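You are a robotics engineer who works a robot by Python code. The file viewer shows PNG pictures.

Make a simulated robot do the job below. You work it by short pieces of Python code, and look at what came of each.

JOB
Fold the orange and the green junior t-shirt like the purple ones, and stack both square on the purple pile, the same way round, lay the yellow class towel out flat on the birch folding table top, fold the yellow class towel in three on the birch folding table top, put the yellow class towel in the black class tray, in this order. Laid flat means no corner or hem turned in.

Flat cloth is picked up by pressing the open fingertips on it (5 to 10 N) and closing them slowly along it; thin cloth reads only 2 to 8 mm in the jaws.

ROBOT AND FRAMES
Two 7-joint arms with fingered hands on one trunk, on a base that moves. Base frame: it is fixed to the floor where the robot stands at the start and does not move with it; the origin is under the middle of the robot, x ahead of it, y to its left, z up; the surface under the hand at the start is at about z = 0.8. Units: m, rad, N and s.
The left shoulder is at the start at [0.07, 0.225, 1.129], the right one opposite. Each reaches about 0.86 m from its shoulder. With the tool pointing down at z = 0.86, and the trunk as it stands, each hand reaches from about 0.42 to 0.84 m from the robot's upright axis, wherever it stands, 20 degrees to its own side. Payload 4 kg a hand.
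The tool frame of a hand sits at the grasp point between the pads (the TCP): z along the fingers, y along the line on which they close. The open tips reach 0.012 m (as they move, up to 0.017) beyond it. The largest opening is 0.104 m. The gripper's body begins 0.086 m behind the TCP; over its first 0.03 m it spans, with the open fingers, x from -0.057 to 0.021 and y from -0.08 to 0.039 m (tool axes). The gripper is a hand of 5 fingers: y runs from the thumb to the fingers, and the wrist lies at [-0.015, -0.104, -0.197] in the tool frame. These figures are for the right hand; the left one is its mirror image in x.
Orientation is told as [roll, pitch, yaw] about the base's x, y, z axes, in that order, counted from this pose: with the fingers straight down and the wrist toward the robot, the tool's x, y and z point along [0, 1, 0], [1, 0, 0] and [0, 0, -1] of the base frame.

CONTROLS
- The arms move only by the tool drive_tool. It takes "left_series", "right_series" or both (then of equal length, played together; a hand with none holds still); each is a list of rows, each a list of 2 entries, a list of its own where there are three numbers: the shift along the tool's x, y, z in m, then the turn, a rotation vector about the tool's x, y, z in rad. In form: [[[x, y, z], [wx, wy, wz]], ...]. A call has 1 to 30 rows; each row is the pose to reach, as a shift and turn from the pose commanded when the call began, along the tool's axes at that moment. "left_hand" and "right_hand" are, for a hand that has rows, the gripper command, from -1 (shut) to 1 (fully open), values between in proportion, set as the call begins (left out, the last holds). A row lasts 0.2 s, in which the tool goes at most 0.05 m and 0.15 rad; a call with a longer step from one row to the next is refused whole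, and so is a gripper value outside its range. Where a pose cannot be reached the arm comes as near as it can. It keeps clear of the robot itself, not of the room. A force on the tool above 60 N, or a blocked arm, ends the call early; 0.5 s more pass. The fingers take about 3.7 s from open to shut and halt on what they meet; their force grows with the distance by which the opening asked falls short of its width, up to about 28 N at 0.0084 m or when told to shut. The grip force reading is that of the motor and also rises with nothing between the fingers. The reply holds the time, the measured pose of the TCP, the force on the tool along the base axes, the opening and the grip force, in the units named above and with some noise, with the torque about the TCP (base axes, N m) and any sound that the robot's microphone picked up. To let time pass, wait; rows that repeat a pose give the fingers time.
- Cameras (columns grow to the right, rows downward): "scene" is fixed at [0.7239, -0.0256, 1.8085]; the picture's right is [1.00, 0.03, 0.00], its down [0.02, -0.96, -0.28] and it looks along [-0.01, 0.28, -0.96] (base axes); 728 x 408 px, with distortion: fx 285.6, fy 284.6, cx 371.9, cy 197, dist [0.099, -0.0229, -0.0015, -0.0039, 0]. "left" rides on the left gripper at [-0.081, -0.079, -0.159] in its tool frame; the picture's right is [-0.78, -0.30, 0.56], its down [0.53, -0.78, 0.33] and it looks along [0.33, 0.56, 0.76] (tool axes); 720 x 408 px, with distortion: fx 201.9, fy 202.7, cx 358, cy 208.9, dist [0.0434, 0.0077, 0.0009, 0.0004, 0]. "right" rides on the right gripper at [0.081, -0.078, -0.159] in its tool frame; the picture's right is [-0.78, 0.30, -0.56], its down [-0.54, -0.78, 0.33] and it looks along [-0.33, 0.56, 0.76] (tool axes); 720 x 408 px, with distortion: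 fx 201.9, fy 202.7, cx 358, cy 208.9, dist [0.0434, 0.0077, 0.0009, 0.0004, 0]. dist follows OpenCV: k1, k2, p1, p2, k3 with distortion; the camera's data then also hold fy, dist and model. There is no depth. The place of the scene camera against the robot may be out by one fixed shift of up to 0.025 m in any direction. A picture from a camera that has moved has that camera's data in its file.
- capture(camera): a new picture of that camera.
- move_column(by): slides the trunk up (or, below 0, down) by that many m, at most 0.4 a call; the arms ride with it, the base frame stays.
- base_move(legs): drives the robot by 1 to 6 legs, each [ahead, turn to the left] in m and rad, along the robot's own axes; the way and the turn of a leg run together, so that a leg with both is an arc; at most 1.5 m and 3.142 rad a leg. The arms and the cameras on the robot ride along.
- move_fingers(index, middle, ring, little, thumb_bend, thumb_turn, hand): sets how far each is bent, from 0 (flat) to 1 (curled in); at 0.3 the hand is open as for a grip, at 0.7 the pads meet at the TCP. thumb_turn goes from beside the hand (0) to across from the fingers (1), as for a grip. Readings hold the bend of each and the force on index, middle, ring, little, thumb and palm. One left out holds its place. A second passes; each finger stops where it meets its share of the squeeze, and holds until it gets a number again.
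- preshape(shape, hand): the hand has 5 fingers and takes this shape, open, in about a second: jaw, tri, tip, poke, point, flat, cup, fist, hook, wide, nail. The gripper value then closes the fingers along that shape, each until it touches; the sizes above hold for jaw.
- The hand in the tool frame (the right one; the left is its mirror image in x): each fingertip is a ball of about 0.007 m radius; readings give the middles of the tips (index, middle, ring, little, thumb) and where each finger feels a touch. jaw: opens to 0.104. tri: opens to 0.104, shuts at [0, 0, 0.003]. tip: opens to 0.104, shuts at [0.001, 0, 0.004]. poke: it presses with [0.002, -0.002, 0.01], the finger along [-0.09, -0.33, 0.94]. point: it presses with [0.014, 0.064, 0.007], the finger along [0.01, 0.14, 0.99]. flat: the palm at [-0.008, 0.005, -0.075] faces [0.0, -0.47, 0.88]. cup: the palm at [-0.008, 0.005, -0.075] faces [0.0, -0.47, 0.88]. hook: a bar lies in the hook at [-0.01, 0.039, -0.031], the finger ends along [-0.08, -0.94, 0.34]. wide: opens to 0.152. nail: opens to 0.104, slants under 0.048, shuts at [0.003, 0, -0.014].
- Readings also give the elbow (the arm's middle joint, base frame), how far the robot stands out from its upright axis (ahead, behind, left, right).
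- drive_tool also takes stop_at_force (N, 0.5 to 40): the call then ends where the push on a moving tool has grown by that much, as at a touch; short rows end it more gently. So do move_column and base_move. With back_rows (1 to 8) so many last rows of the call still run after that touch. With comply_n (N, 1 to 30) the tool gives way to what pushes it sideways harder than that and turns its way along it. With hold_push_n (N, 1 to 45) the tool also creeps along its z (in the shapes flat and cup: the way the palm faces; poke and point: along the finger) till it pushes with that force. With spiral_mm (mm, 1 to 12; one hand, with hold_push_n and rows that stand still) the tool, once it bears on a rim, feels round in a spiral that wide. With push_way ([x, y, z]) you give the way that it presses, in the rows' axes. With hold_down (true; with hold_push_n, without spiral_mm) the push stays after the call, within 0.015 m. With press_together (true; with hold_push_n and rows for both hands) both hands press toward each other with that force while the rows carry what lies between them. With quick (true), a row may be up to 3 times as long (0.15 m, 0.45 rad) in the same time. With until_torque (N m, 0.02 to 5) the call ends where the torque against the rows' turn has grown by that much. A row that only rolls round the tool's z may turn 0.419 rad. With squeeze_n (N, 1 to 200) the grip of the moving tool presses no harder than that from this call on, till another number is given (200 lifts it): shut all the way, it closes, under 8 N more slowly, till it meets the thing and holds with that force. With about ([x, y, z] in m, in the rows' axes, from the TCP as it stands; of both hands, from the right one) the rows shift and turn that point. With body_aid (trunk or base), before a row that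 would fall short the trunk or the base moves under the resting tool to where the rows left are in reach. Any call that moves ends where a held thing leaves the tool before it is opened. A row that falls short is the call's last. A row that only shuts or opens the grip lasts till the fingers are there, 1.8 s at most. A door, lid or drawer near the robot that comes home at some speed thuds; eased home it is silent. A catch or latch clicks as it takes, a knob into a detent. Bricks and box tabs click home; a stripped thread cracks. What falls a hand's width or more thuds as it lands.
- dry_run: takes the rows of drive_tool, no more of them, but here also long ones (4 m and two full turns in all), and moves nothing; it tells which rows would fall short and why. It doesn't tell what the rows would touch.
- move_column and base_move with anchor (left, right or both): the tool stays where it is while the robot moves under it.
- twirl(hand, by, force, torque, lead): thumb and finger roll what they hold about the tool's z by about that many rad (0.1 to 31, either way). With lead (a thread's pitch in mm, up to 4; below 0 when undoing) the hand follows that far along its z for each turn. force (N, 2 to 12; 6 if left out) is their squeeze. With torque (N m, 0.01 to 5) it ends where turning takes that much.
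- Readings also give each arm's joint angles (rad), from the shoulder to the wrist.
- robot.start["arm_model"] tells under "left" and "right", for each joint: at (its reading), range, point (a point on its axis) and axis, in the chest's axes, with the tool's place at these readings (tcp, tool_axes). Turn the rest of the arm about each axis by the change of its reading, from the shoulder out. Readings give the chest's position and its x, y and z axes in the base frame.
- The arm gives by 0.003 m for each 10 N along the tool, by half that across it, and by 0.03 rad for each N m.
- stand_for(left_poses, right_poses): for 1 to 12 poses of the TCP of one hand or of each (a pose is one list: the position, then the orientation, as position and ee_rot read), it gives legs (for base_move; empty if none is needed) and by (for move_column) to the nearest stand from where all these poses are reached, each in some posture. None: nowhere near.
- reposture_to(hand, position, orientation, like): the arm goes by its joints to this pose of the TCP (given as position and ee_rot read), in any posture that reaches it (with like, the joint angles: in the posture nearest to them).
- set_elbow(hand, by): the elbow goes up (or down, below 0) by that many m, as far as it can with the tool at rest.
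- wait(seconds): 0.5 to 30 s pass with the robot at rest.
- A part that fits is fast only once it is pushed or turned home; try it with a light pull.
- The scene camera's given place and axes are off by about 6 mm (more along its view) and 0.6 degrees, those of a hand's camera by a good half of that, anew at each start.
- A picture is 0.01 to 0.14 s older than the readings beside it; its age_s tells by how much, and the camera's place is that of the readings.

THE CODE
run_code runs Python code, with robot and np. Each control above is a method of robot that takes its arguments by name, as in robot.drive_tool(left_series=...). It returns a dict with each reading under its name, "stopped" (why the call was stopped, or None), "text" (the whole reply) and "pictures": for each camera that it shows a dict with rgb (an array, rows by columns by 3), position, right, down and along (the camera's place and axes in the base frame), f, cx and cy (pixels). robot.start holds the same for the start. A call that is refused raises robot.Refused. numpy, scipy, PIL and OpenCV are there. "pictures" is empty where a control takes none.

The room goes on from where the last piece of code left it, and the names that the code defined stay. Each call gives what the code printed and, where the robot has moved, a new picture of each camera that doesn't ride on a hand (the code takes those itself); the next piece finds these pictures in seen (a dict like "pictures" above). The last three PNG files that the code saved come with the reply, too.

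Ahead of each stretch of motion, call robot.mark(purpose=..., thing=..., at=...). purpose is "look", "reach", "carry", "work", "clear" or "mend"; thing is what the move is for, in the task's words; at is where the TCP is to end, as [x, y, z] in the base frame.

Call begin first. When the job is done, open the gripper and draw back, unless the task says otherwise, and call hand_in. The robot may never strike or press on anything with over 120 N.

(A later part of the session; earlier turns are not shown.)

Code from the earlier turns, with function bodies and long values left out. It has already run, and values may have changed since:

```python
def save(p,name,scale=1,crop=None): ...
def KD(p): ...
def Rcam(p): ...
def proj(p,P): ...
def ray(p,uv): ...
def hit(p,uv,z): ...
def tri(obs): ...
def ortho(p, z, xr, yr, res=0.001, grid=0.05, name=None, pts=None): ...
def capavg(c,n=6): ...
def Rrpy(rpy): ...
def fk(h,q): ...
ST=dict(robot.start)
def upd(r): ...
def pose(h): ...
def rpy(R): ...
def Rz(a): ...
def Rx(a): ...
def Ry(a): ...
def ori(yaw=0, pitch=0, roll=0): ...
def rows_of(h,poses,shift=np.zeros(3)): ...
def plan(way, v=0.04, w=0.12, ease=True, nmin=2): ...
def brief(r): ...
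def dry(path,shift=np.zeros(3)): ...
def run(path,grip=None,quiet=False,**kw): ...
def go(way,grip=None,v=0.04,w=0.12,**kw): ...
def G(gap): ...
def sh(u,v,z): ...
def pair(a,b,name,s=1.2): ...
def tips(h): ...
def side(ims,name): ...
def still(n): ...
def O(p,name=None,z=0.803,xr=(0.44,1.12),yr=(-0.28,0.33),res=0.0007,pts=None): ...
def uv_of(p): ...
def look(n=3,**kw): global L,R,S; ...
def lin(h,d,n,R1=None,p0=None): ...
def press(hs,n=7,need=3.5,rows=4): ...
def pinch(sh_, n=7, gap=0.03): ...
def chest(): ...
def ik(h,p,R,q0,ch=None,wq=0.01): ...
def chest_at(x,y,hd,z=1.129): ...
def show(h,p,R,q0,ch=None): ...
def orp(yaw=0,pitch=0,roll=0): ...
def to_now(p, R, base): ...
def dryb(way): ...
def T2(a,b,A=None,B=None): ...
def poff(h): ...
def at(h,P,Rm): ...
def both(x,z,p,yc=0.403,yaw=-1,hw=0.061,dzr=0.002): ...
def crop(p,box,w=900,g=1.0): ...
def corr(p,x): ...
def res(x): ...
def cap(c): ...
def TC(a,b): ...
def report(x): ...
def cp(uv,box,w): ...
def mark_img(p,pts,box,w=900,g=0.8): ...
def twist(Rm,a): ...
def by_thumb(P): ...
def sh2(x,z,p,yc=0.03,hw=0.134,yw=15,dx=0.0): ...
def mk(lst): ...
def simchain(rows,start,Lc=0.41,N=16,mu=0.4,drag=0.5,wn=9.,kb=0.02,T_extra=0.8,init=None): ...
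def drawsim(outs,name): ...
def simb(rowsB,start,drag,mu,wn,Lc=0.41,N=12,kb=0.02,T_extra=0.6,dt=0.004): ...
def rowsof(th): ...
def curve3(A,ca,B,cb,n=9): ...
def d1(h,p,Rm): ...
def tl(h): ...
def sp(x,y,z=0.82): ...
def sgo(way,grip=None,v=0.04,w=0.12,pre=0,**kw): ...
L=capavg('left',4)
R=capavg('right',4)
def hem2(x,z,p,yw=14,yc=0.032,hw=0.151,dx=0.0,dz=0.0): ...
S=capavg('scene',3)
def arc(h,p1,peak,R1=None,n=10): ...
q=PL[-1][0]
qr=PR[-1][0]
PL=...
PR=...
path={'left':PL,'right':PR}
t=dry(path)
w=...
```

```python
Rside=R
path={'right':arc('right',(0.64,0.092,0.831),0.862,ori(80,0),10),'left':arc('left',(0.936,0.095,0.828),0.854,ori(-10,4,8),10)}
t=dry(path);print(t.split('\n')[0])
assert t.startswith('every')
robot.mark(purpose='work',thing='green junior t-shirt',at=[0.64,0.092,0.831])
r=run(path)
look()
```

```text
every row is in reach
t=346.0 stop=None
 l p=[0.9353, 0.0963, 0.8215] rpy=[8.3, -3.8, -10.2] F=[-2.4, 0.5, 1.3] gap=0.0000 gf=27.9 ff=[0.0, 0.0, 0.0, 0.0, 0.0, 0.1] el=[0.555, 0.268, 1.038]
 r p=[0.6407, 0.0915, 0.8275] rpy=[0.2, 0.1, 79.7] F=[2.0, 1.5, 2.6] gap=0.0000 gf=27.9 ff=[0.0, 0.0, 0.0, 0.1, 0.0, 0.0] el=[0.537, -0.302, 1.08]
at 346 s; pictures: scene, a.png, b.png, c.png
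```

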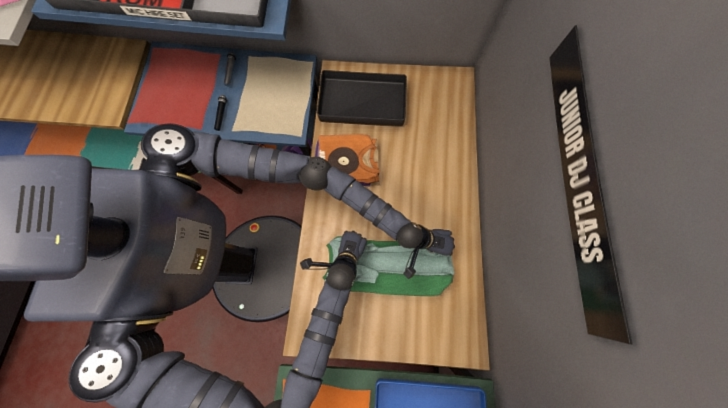

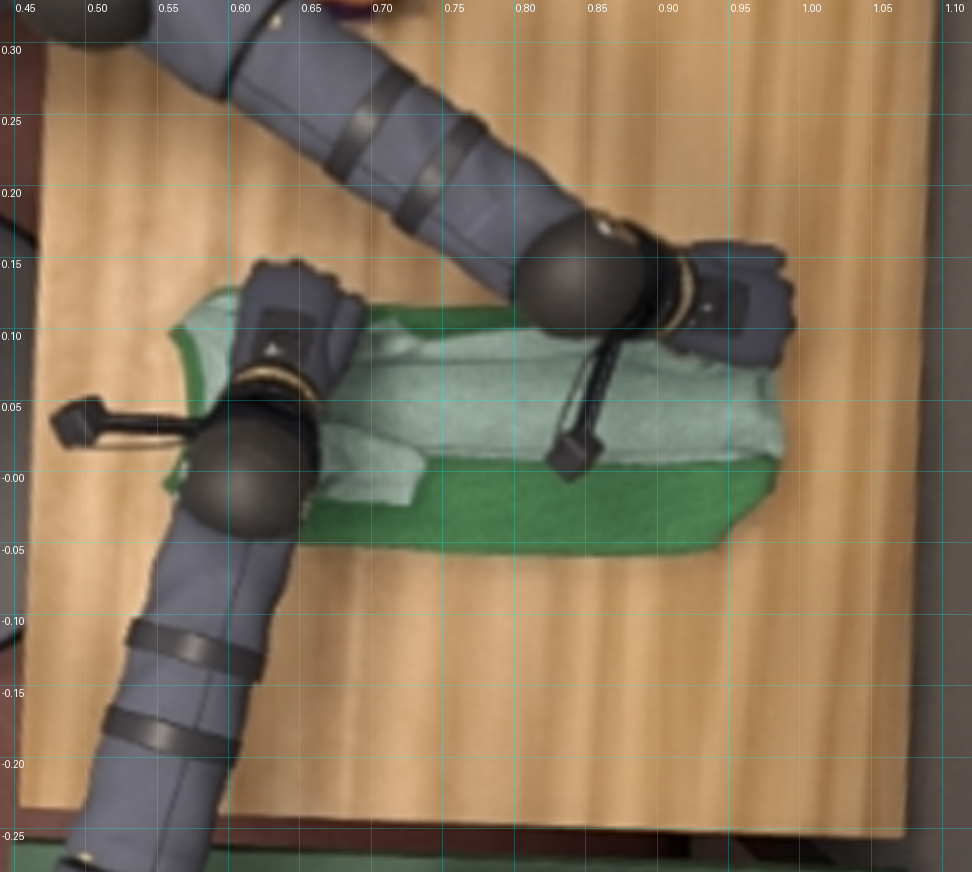

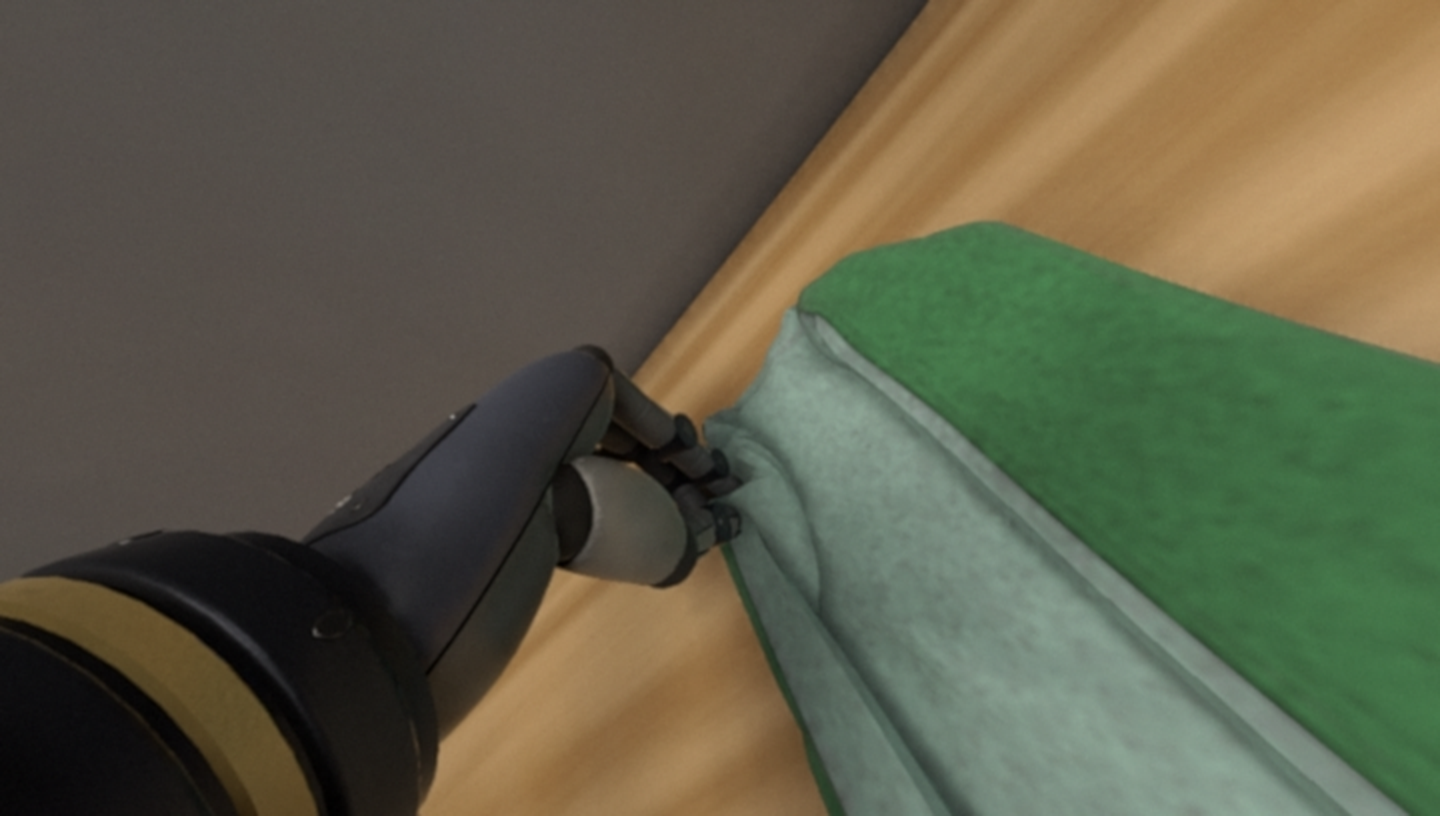

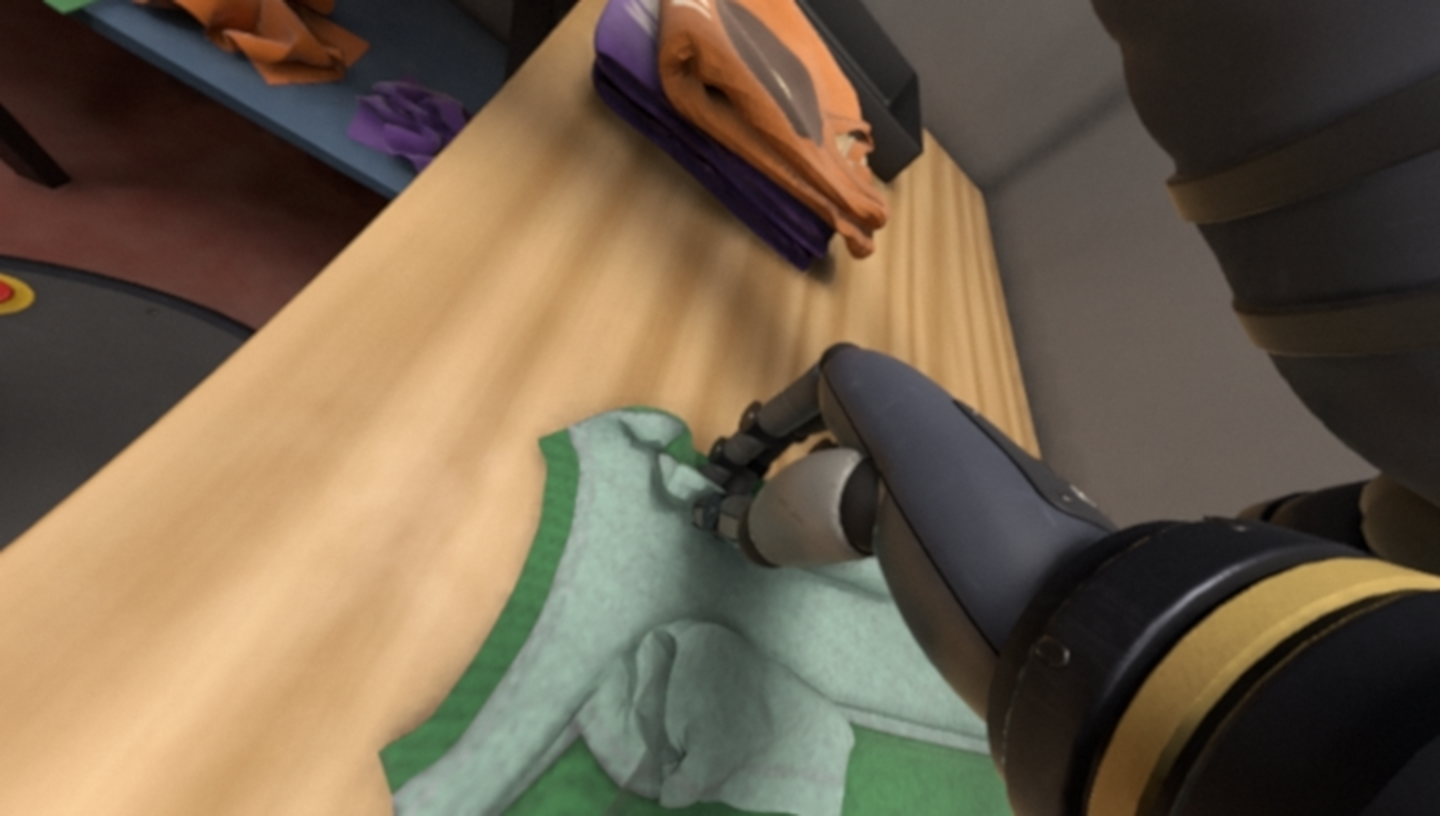

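```python
robot.mark(purpose='work',thing='green junior t-shirt',at=[0.64,0.082,0.838])
w={'right':[((0.64,0.097,0.847),ori(80,22)),((0.639,0.082,0.839),ori(80,42))],'left':[((0.936,0.096,0.843),ori(-10,6,30)),((0.937,0.08,0.834),ori(-8,8,52))]}
path=plan(w,0.02,0.1);print(dry(path))
c,A=chest()
for h in w:
    p,Rm=w[h][-1];print(h,'cam',np.round(np.array(p)+Rm@np.array([0.081 if h=='right' else -0.081,-0.079,-0.159]),3));show(h,p,Rm,ST[h+'_joint angles'])
```

```text
left hand would fall short: row 8, 9, 10 (row 8: the arm is stretched; short by 0.007 m and 0.122 rad; no clear posture reaches the last pose from here; it does with the base 0.1 m ahead and 0.0 to the left and the trunk moved by -0.15; it does with the tool turned by [-0.349, -0.175, -0.332] rad about the base axes; with body_aid the robot looks for a place from which the rows are in reach)
left fingertips at the last pose, as now bent (base frame): [[0.942, 0.078, 0.825], [0.94, 0.09, 0.84], [0.937, 0.098, 0.854], [0.936, 0.098, 0.874], [0.928, 0.085, 0.83]]
right fingertips at the last pose, as now bent (base frame): [[0.635, 0.091, 0.839], [0.65, 0.089, 0.841], [0.667, 0.078, 0.838], [0.681, 0.069, 0.849], [0.638, 0.078, 0.829]]
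right cam [ 0.531 -0.067  0.904]
r [0.639 0.082 0.839] [ 0.63  0.65 -0.99  1.76  2.   -0.57 -1.17] err 0.000 0.0 [ 0.41 -0.36  0.91]
left cam [ 0.83  -0.082  0.857]
l [0.937 0.08  0.834] [ 1.26 -0.4  -1.59  0.2   0.18 -1.1   0.68] err 0.015 4.4 [0.52 0.13 1.04]
at 346 s; pictures: scene
```

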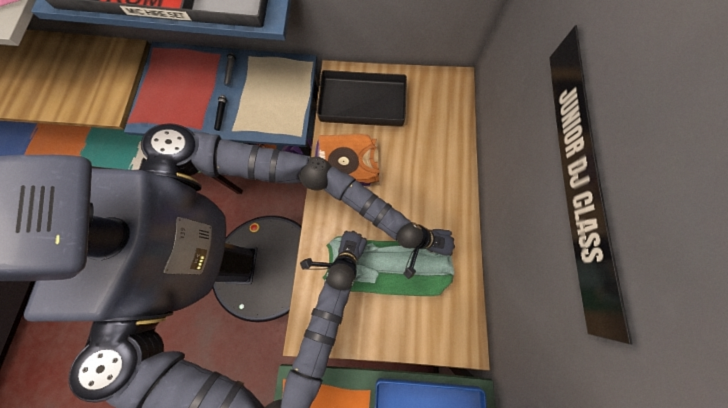

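```python
for yaw,pit,roll in ((-20,20,50),(-25,15,50),(-30,10,50),(-15,28,52),(-35,10,55),(-25,22,56)):
    Rm=ori(yaw,pit,roll);p=np.array((0.937,0.08,0.834))
    print((yaw,pit,roll),np.round(Rm[:,0],2),np.round(p+Rm@np.array([-0.081,-0.079,-0.159]),3),d1('left',p,Rm)[:60]);show('left',p,Rm,ST['left_joint angles'])
for yaw,pit in ((72,35),(65,38)): show('right',(0.639,0.082,0.839),ori(yaw,pit),ST['right_joint angles'])
```

```text
(-20, 20, 50) [-0.03  0.69  0.72] [ 0.795 -0.053  0.845] w 1 (row 1: the arm would meet the other arm; short by 0.004
l [0.937 0.08  0.834] [ 1.24 -0.17 -1.7   0.63  0.03 -1.13  0.93] err 0.000 0.0 [0.54 0.2  1.02]
(-25, 15, 50) [0.09 0.67 0.74] [ 0.785 -0.041  0.852] w 1 (row 1: the arm would meet the other arm; short by 0.002
l [0.937 0.08  0.834] [ 1.25 -0.1  -1.66  0.73  0.08 -1.09  0.8 ] err 0.000 0.0 [0.55 0.23 1.03]
(-30, 10, 50) [0.21 0.62 0.75] [ 0.777 -0.028  0.86 ] ok
l [0.937 0.08  0.834] [ 1.27 -0.06 -1.64  0.79  0.15 -1.04  0.65] err 0.000 0.0 [0.55 0.24 1.03]
(-15, 28, 52) [-0.2   0.69  0.7 ] [ 0.809 -0.067  0.827] w 1 (row 1: the arm would meet the other arm; short by 0.007
l [0.937 0.08  0.834] [ 1.2  -0.31 -1.81  0.39 -0.02 -1.15  1.13] err 0.000 0.0 [0.52 0.16 1.01]
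(-35, 10, 55) [0.21 0.55 0.81] [ 0.768 -0.018  0.845] ok
l [0.937 0.08  0.834] [ 1.26 -0.03 -1.67  0.85  0.07 -1.02  0.65] err 0.000 0.0 [0.55 0.25 1.03]
(-25, 22, 56) [-0.05  0.64  0.77] [ 0.788 -0.046  0.825] w 1 (row 1: the arm would meet the other arm; short by 0.004
l [0.937 0.08  0.834] [ 1.22 -0.15 -1.76  0.67 -0.06 -1.14  0.97] err 0.000 0.0 [0.54 0.21 1.02]
r [0.639 0.082 0.839] [ 1.02  0.76 -1.49  1.9   1.63 -0.19 -0.56] err 0.000 0.0 [ 0.45 -0.38  1.  ]
r [0.639 0.082 0.839] [ 0.76  0.75 -1.24  1.96  1.   -0.24 -0.06] err 0.000 0.0 [ 0.42 -0.38  0.95]
at 346 s; pictures: scene
```

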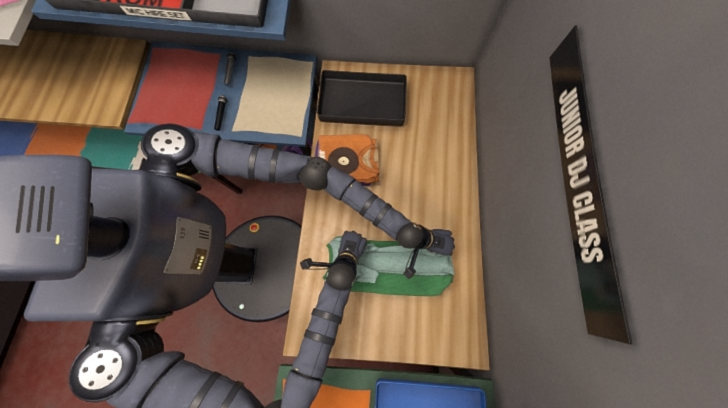

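```python
w={'right':[((0.64,0.094,0.842),ori(82,6)),((0.639,0.083,0.832),ori(84,10))],'left':[((0.936,0.096,0.843),ori(-18,6,30)),((0.937,0.078,0.834),ori(-28,7,50))]}
r=sgo(w,v=0.02,w=0.1)
print(ST['right_joint angles'])
look()
```

```text
t=348.5 stop=None
 l p=[0.9374, 0.0779, 0.8326] rpy=[49.8, -7.0, -27.7] F=[-2.7, 2.0, 1.2] gap=0.0000 gf=27.9 ff=[0.0, 0.0, 0.0, 0.1, 0.0, 0.0] el=[0.549, 0.218, 1.036]
 r p=[0.6397, 0.0827, 0.8311] rpy=[0.3, -10.0, 84.1] F=[2.3, 2.2, 1.8] gap=0.0000 gf=28.0 ff=[0.1, 0.0, 0.1, 0.1, 0.0, 0.1] el=[0.514, -0.335, 1.054]
[1.307, 0.581, -1.611, 1.768, 1.639, -0.658, -0.435]
at 349 s; pictures: scene, a.png, b.png, c.png
```

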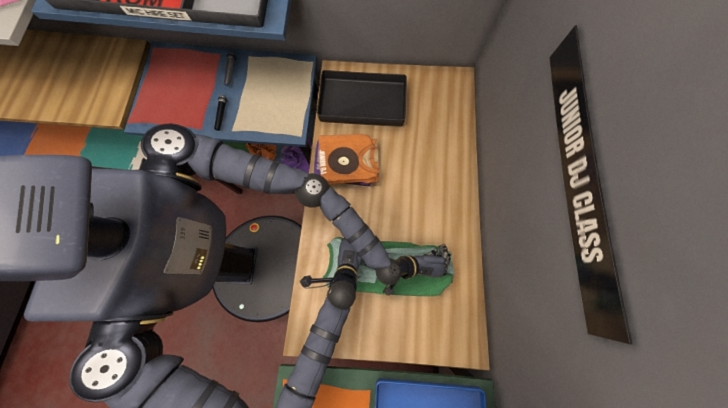

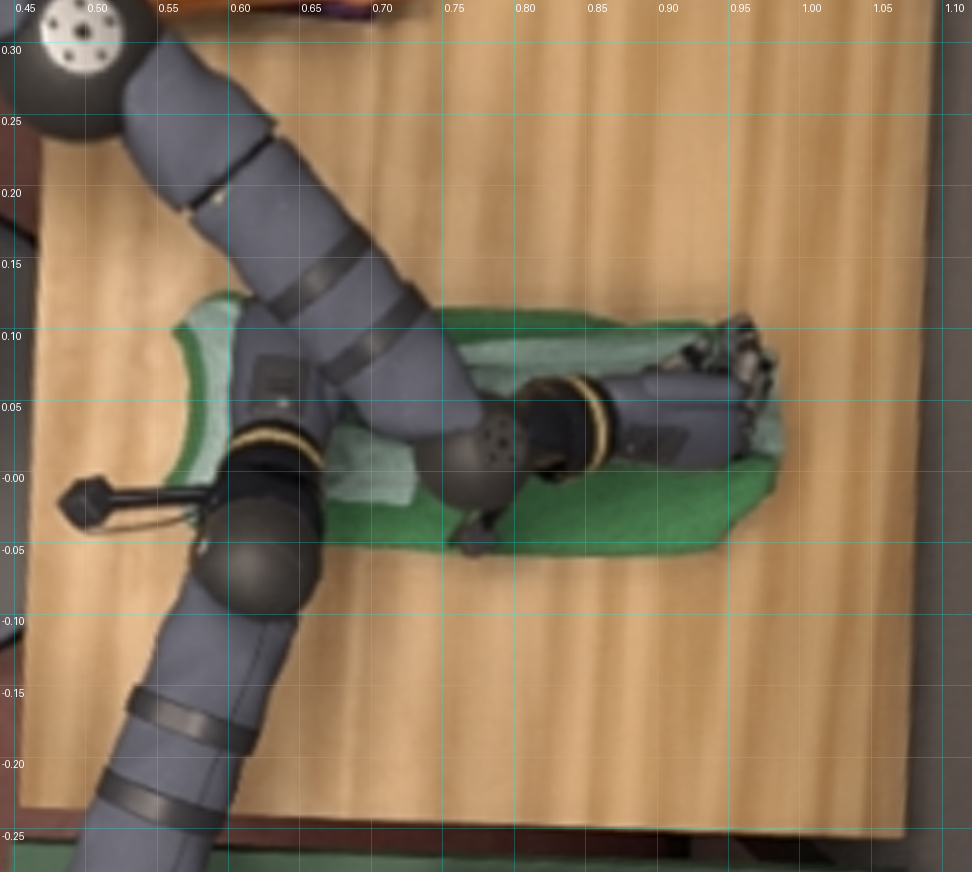

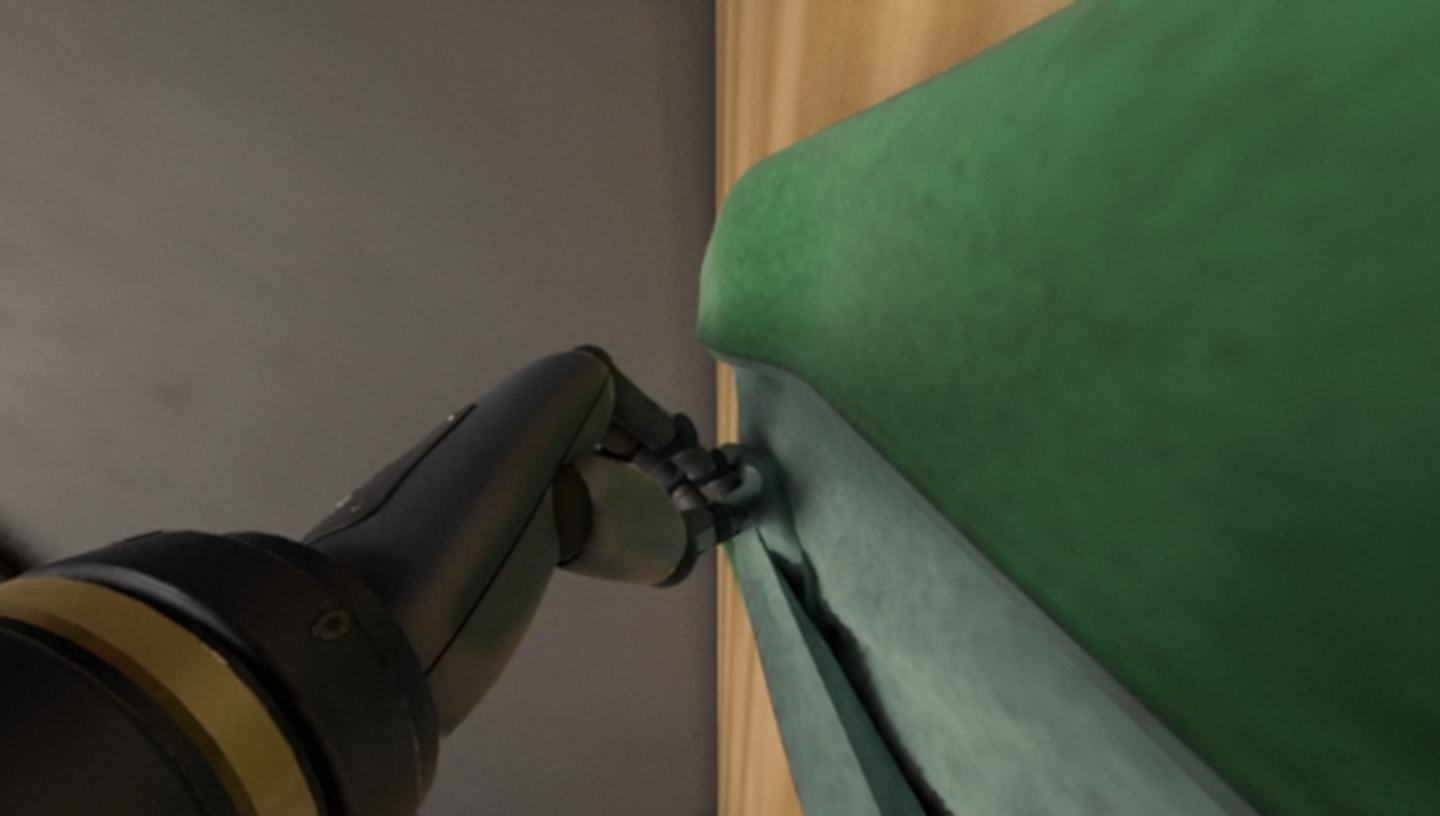

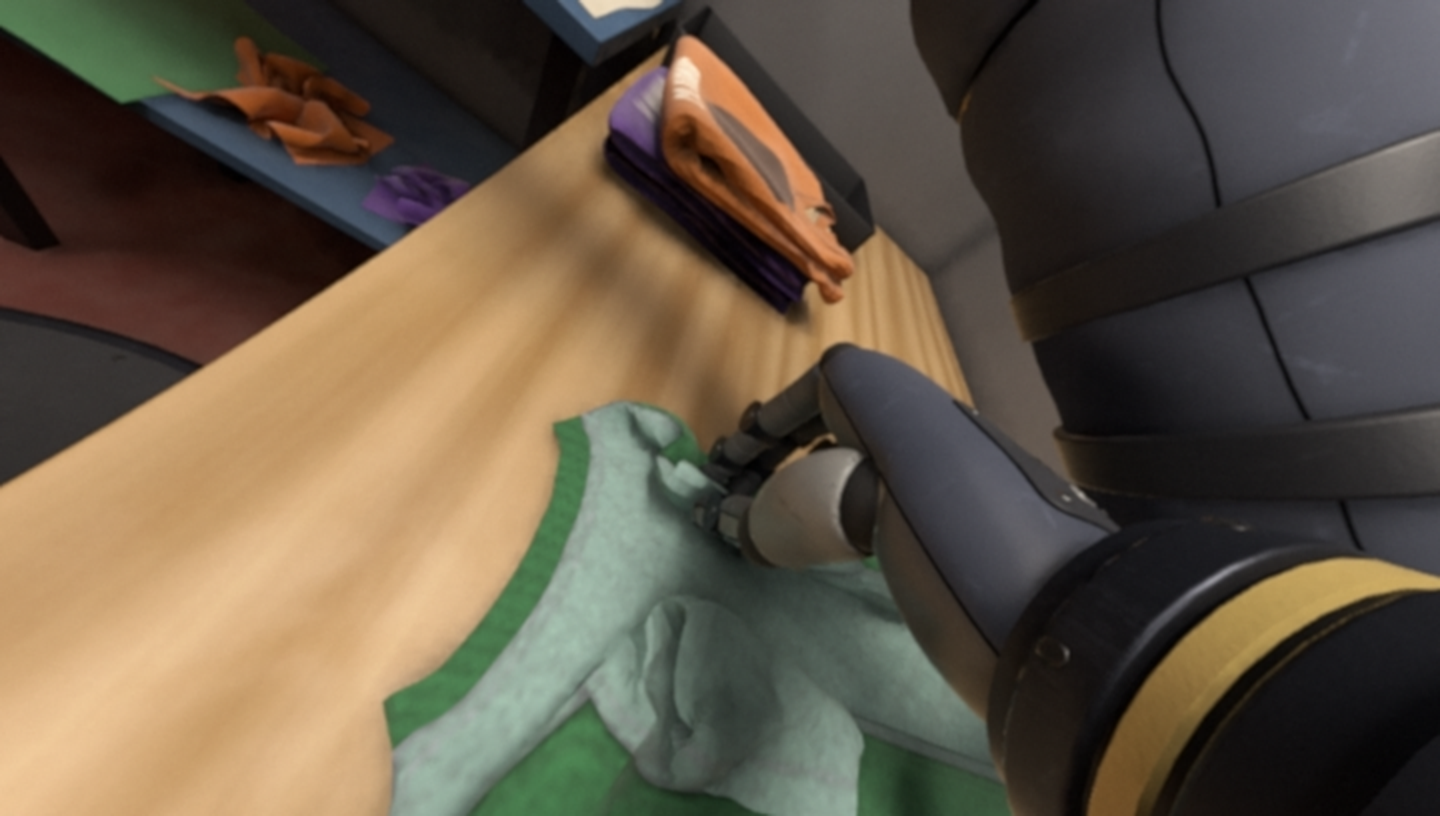

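```python
robot.mark(purpose='clear',thing='green junior t-shirt',at=[0.93,0.06,0.90])
r=sgo({'left':[((0.934,0.088,0.846),ori(-28,7,50))],'right':[((0.641,0.088,0.84),ori(84,8))]},v=0.01,quiet=True)
p0,R0=pose('left')
path=lin('left',[0,-0.004,0.002],4)
pe=path[-1][0]
path+=[(pe+np.array(d),ori(-28+3*i,7,50-7*i)) for i,d in enumerate([(0,-0.012,0.006),(0,-0.022,0.018),(0,-0.025,0.035),(-0.003,-0.018,0.052),(-0.008,0.0,0.065),(-0.012,0.025,0.072),(-0.015,0.05,0.075)])]
t=dry({'left':path});print(t.split('\n')[0]);assert t.startswith('every')
r=run({'left':path},{'left':G(0.036)})
look()
```

```text
every row is in reach
t=353.0 stop=None
 l p=[0.9196, 0.1344, 0.9232] rpy=[7.9, -7.6, -10.6] F=[2.0, 2.2, 0.2] gap=0.0356 gf=0.1 ff=[0.0, 0.0, 0.1, 0.1, 0.1, 0.0] el=[0.556, 0.346, 1.065]
 r p=[0.6406, 0.0885, 0.8399] rpy=[0.1, -8.0, 83.7] F=[-0.9, 1.4, 0.1] gap=0.0000 gf=27.7 ff=[0.0, 0.1, 0.1, 0.0, 0.0, 0.0] el=[0.521, -0.327, 1.063]
at 353 s; pictures: scene, a.png, b.png, c.png
```

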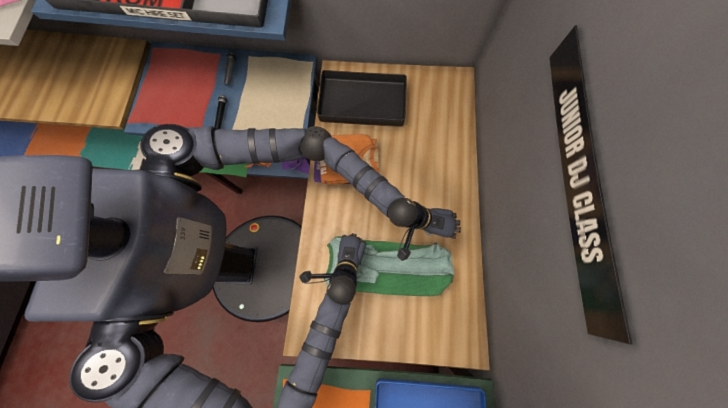

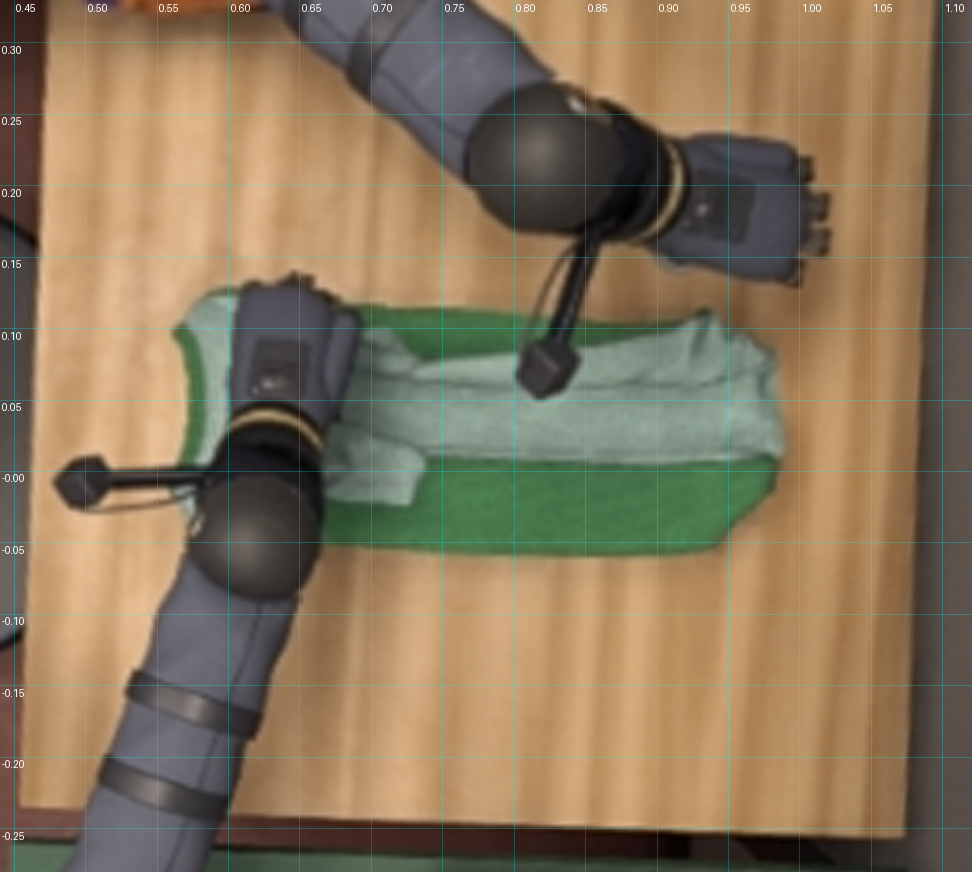

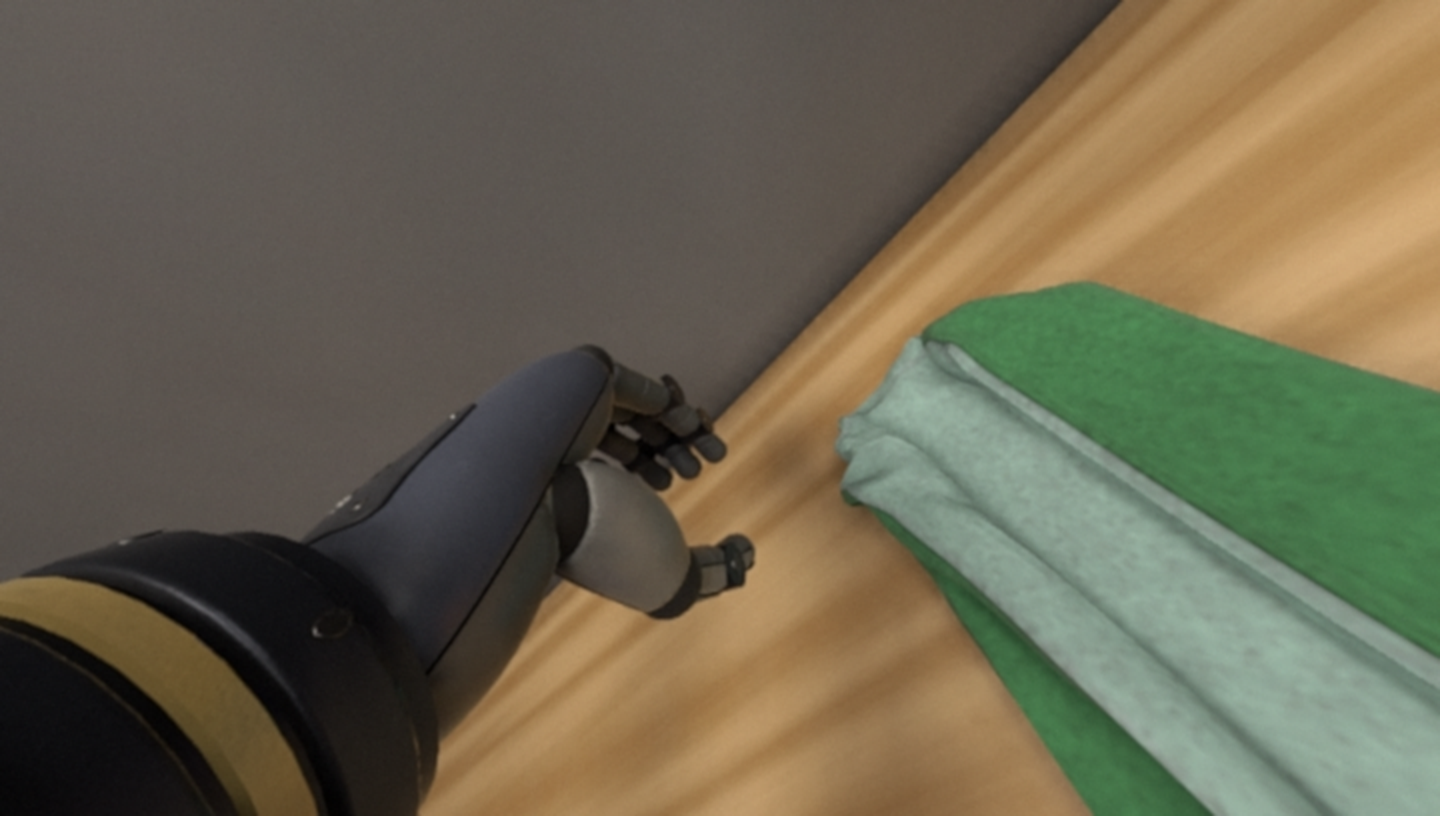

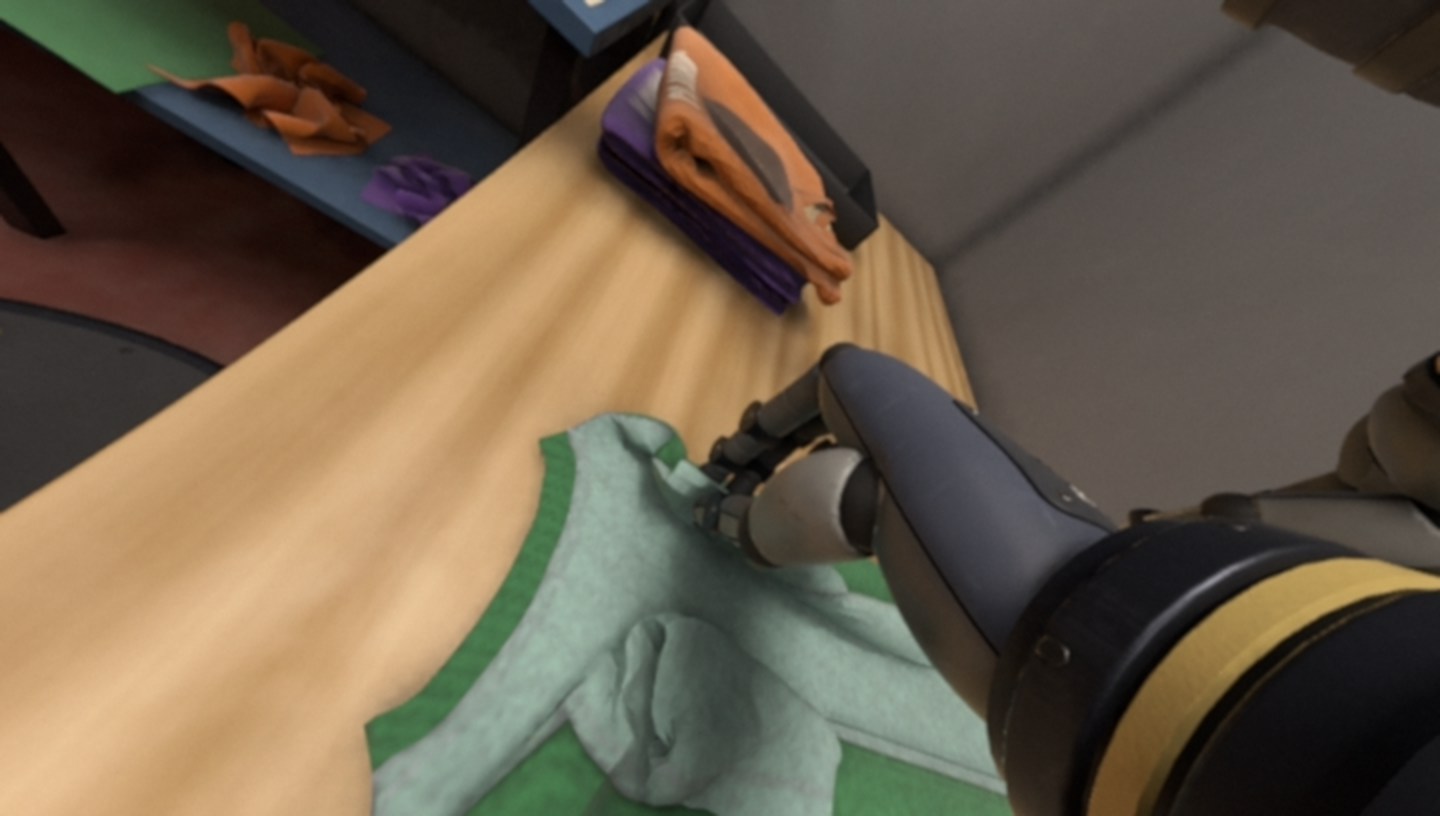

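```python
S=capavg('scene',12);L=capavg('left',12)
O(S,'a.png',0.82,(0.80,1.0),(0.0,0.16),0.0002)
crop(L,(400,150,540,300),1000,0.9).save('b.png')
```

```text
at 353 s; pictures: a.png, b.png
```

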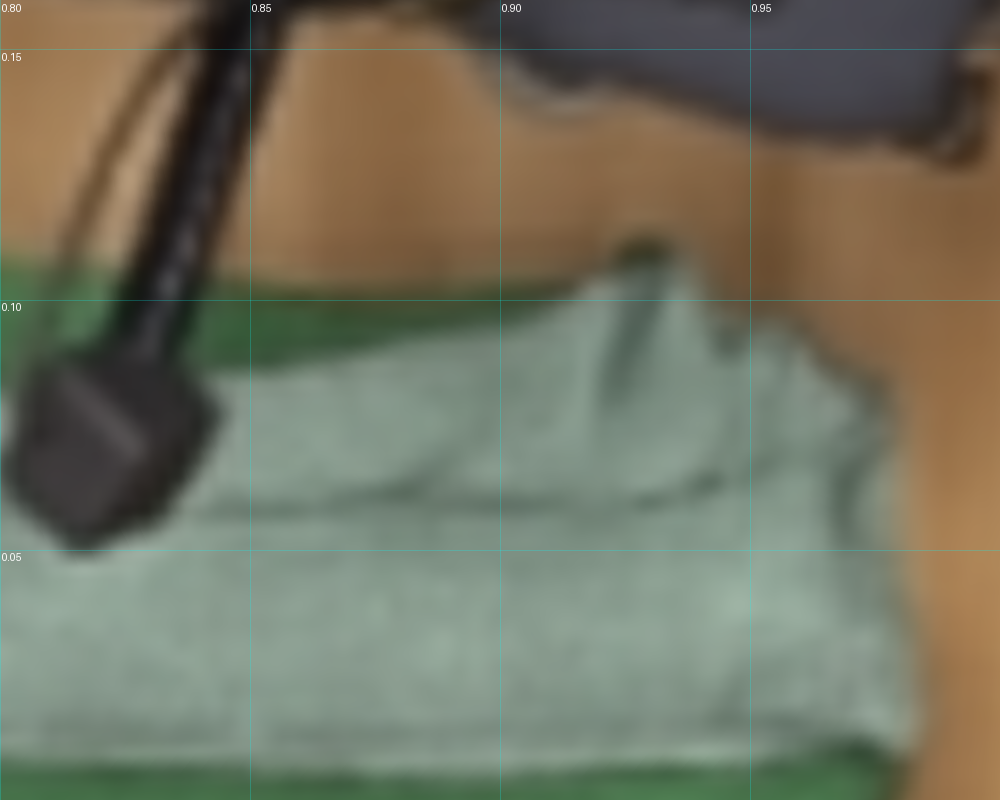

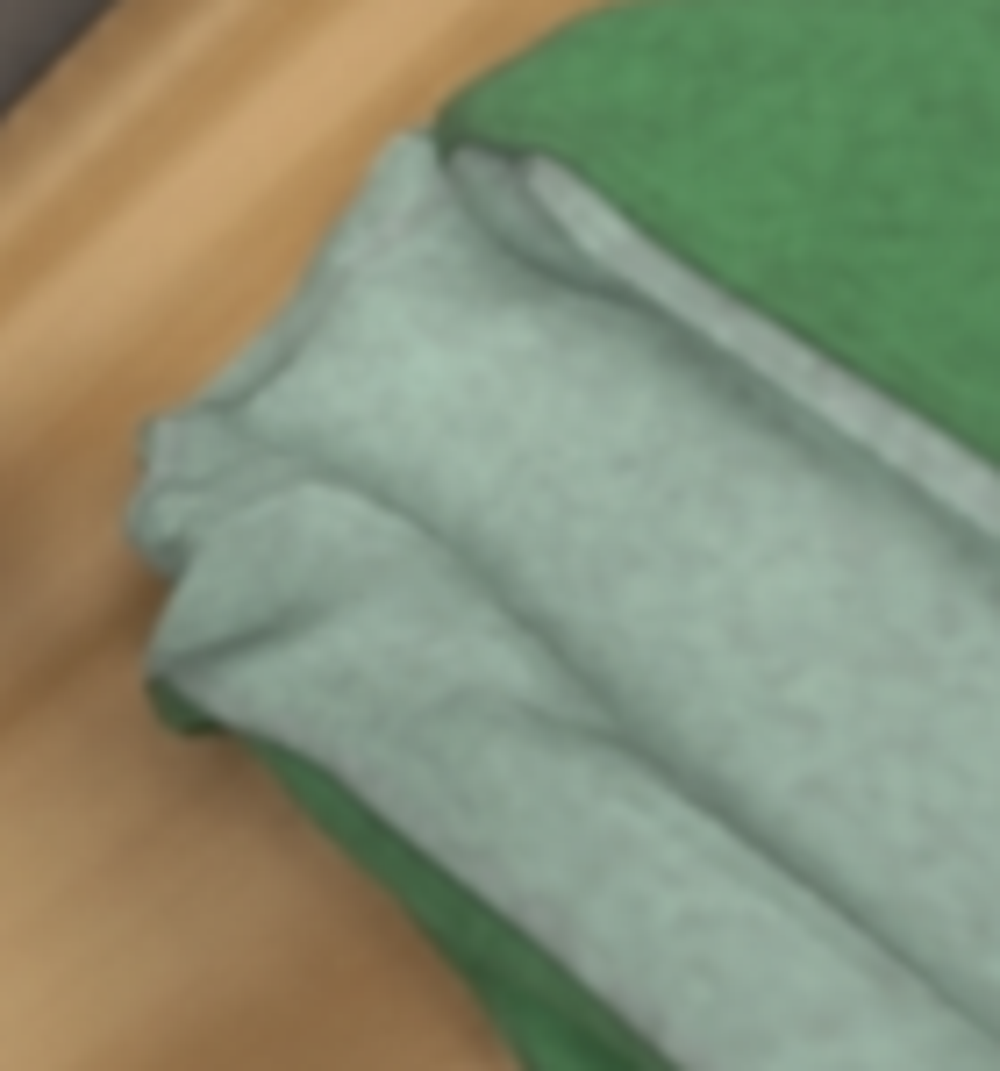

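```python
bl=(400,150,540,300)
X,e=tri([(L,cp((150,680),bl,1000)),(S,sp(0.931,0.107))]);print(X,e)
X2,e=tri([(L,cp((480,880),bl,1000)),(S,sp(0.875,0.091))]);print(X2,e)
X3,e=tri([(L,cp((610,735),bl,1000)),(S,sp(0.878,0.061))]);print(X3,e)
```

```text
[0.92622098 0.10446007 0.84226226] [array([ 0.1, -0.2]), array([-0. , -0.1])]
[0.87000552 0.08528181 0.85582788] [array([-1.1,  1.6]), array([0.2, 0.5])]
[0.87128027 0.05874344 0.8650485 ] [array([ 1.9, -0.8]), array([ 0.1, -0.5])]
at 353 s; pictures: none, as the robot has not moved
```

```python
robot.mark(purpose='mend',thing='green junior t-shirt',at=[0.928,0.102,0.837])
r=sgo({'left':[((0.927,0.106,0.875),ori(-10,3,-3)),((0.928,0.102,0.837),ori(-10,1,-5))]},v=0.022,quiet=True)
r=upd(robot.drive_tool(left_series=still(7),left_hand=-1));brief(r)
print(tl('left'))
L=capavg('left',4);crop(L,(290,170,480,340),1000,0.9).save('b.png')
```

```text
t=358.9 stop=None
 l p=[0.928, 0.1027, 0.8366] rpy=[-4.9, -0.6, -9.7] F=[-0.5, 0.8, -1.4] gap=0.0000 gf=27.8 ff=[0.0, 0.1, 0.0, 0.0, 0.0, 0.1] el=[0.554, 0.298, 1.034]
 r p=[0.6406, 0.0881, 0.8398] rpy=[0.1, -8.0, 83.7] F=[-0.6, 2.0, 0.2] gap=0.0000 gf=27.8 ff=[0.1, 0.0, 0.0, 0.0, 0.0, 0.0] el=[0.521, -0.327, 1.063]
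[[-0.0075, 0.002, 0.0045], [0.0121, 0.001, 0.0053], [0.002, 0.002, 0.0017]]
at 359 s; pictures: scene, b.png
```

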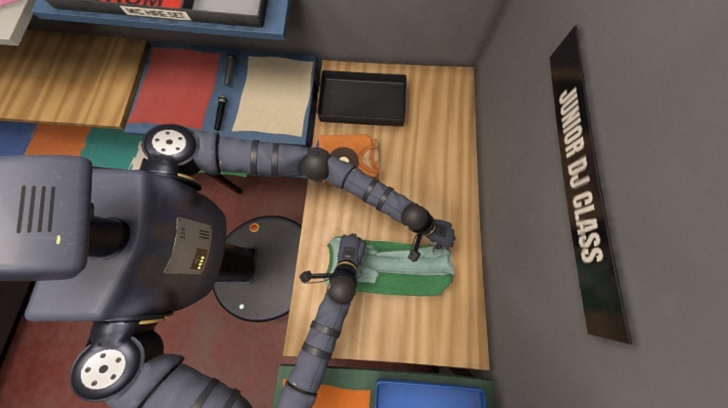

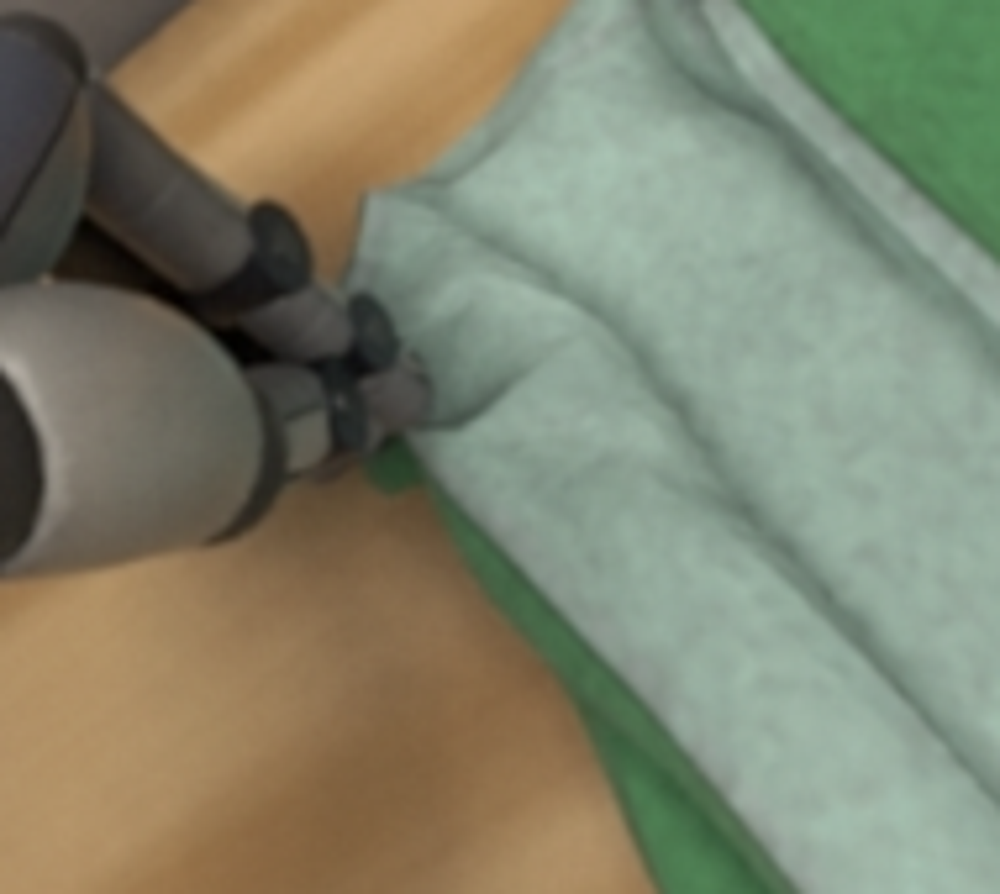

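```python
Lnew=capavg('left',10)
bn=(290,170,480,340)
# the earlier left view was overwritten, so use the scene view of before
for a,b in [((392,490),(0.922,0.110)),((585,325),(0.922,0.075)),((370,195),(0.975,0.082)),((740,520),(0.878,0.061))]:
    X,e=tri([(Lnew,cp(a,bn,1000)),(S,sp(*b))]);print(np.round(X,4),np.round(e,1).tolist())
print(tips('left'))
```

```text
[0.9228 0.1103 0.8173] [[-0.1, 0.2], [0.1, 0.0]]
[0.9184 0.0673 0.8343] [[-6.3, 3.6], [-0.1, 1.9]]
[0.9736 0.0811 0.826 ] [[-0.2, 0.2], [0.0, 0.1]]
[0.8696 0.057  0.8743] [[0.8, -0.3], [0.0, -0.2]]
[[0.92868815 0.0946141  0.83277317]
 [0.93100004 0.11396221 0.83030219]
 [0.93213728 0.12920154 0.83451163]
 [0.93701867 0.14533817 0.84474986]
 [0.93030068 0.10418261 0.83475644]]
at 363 s; pictures: none, as the robot has not moved
```

```python
r=sgo({'left':[((0.931,0.112,0.855),ori(-10,2,-5))]},v=0.012)
print(tl('left'))
L=capavg('left',6);crop(L,(290,170,480,340),1000,0.9).save('b.png')
```

```text
t=365.9 stop=None
 l p=[0.9303, 0.1118, 0.8548] rpy=[-4.9, -1.9, -10.2] F=[1.4, 2.2, 0.4] gap=0.0000 gf=16.7 ff=[0.0, 0.0, 0.1, 0.0, 0.0, 0.0] el=[0.555, 0.313, 1.042]
 r p=[0.6406, 0.0881, 0.8397] rpy=[0.1, -8.0, 83.7] F=[-0.9, 2.1, 0.6] gap=0.0000 gf=28.2 ff=[0.0, 0.1, 0.0, 0.0, 0.0, 0.0] el=[0.521, -0.327, 1.064]
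[[-0.007, 0.0051, 0.0039], [0.0111, 0.0028, 0.0038], [0.0012, -0.0021, 0.0015]]
at 367 s; pictures: scene, b.png
```

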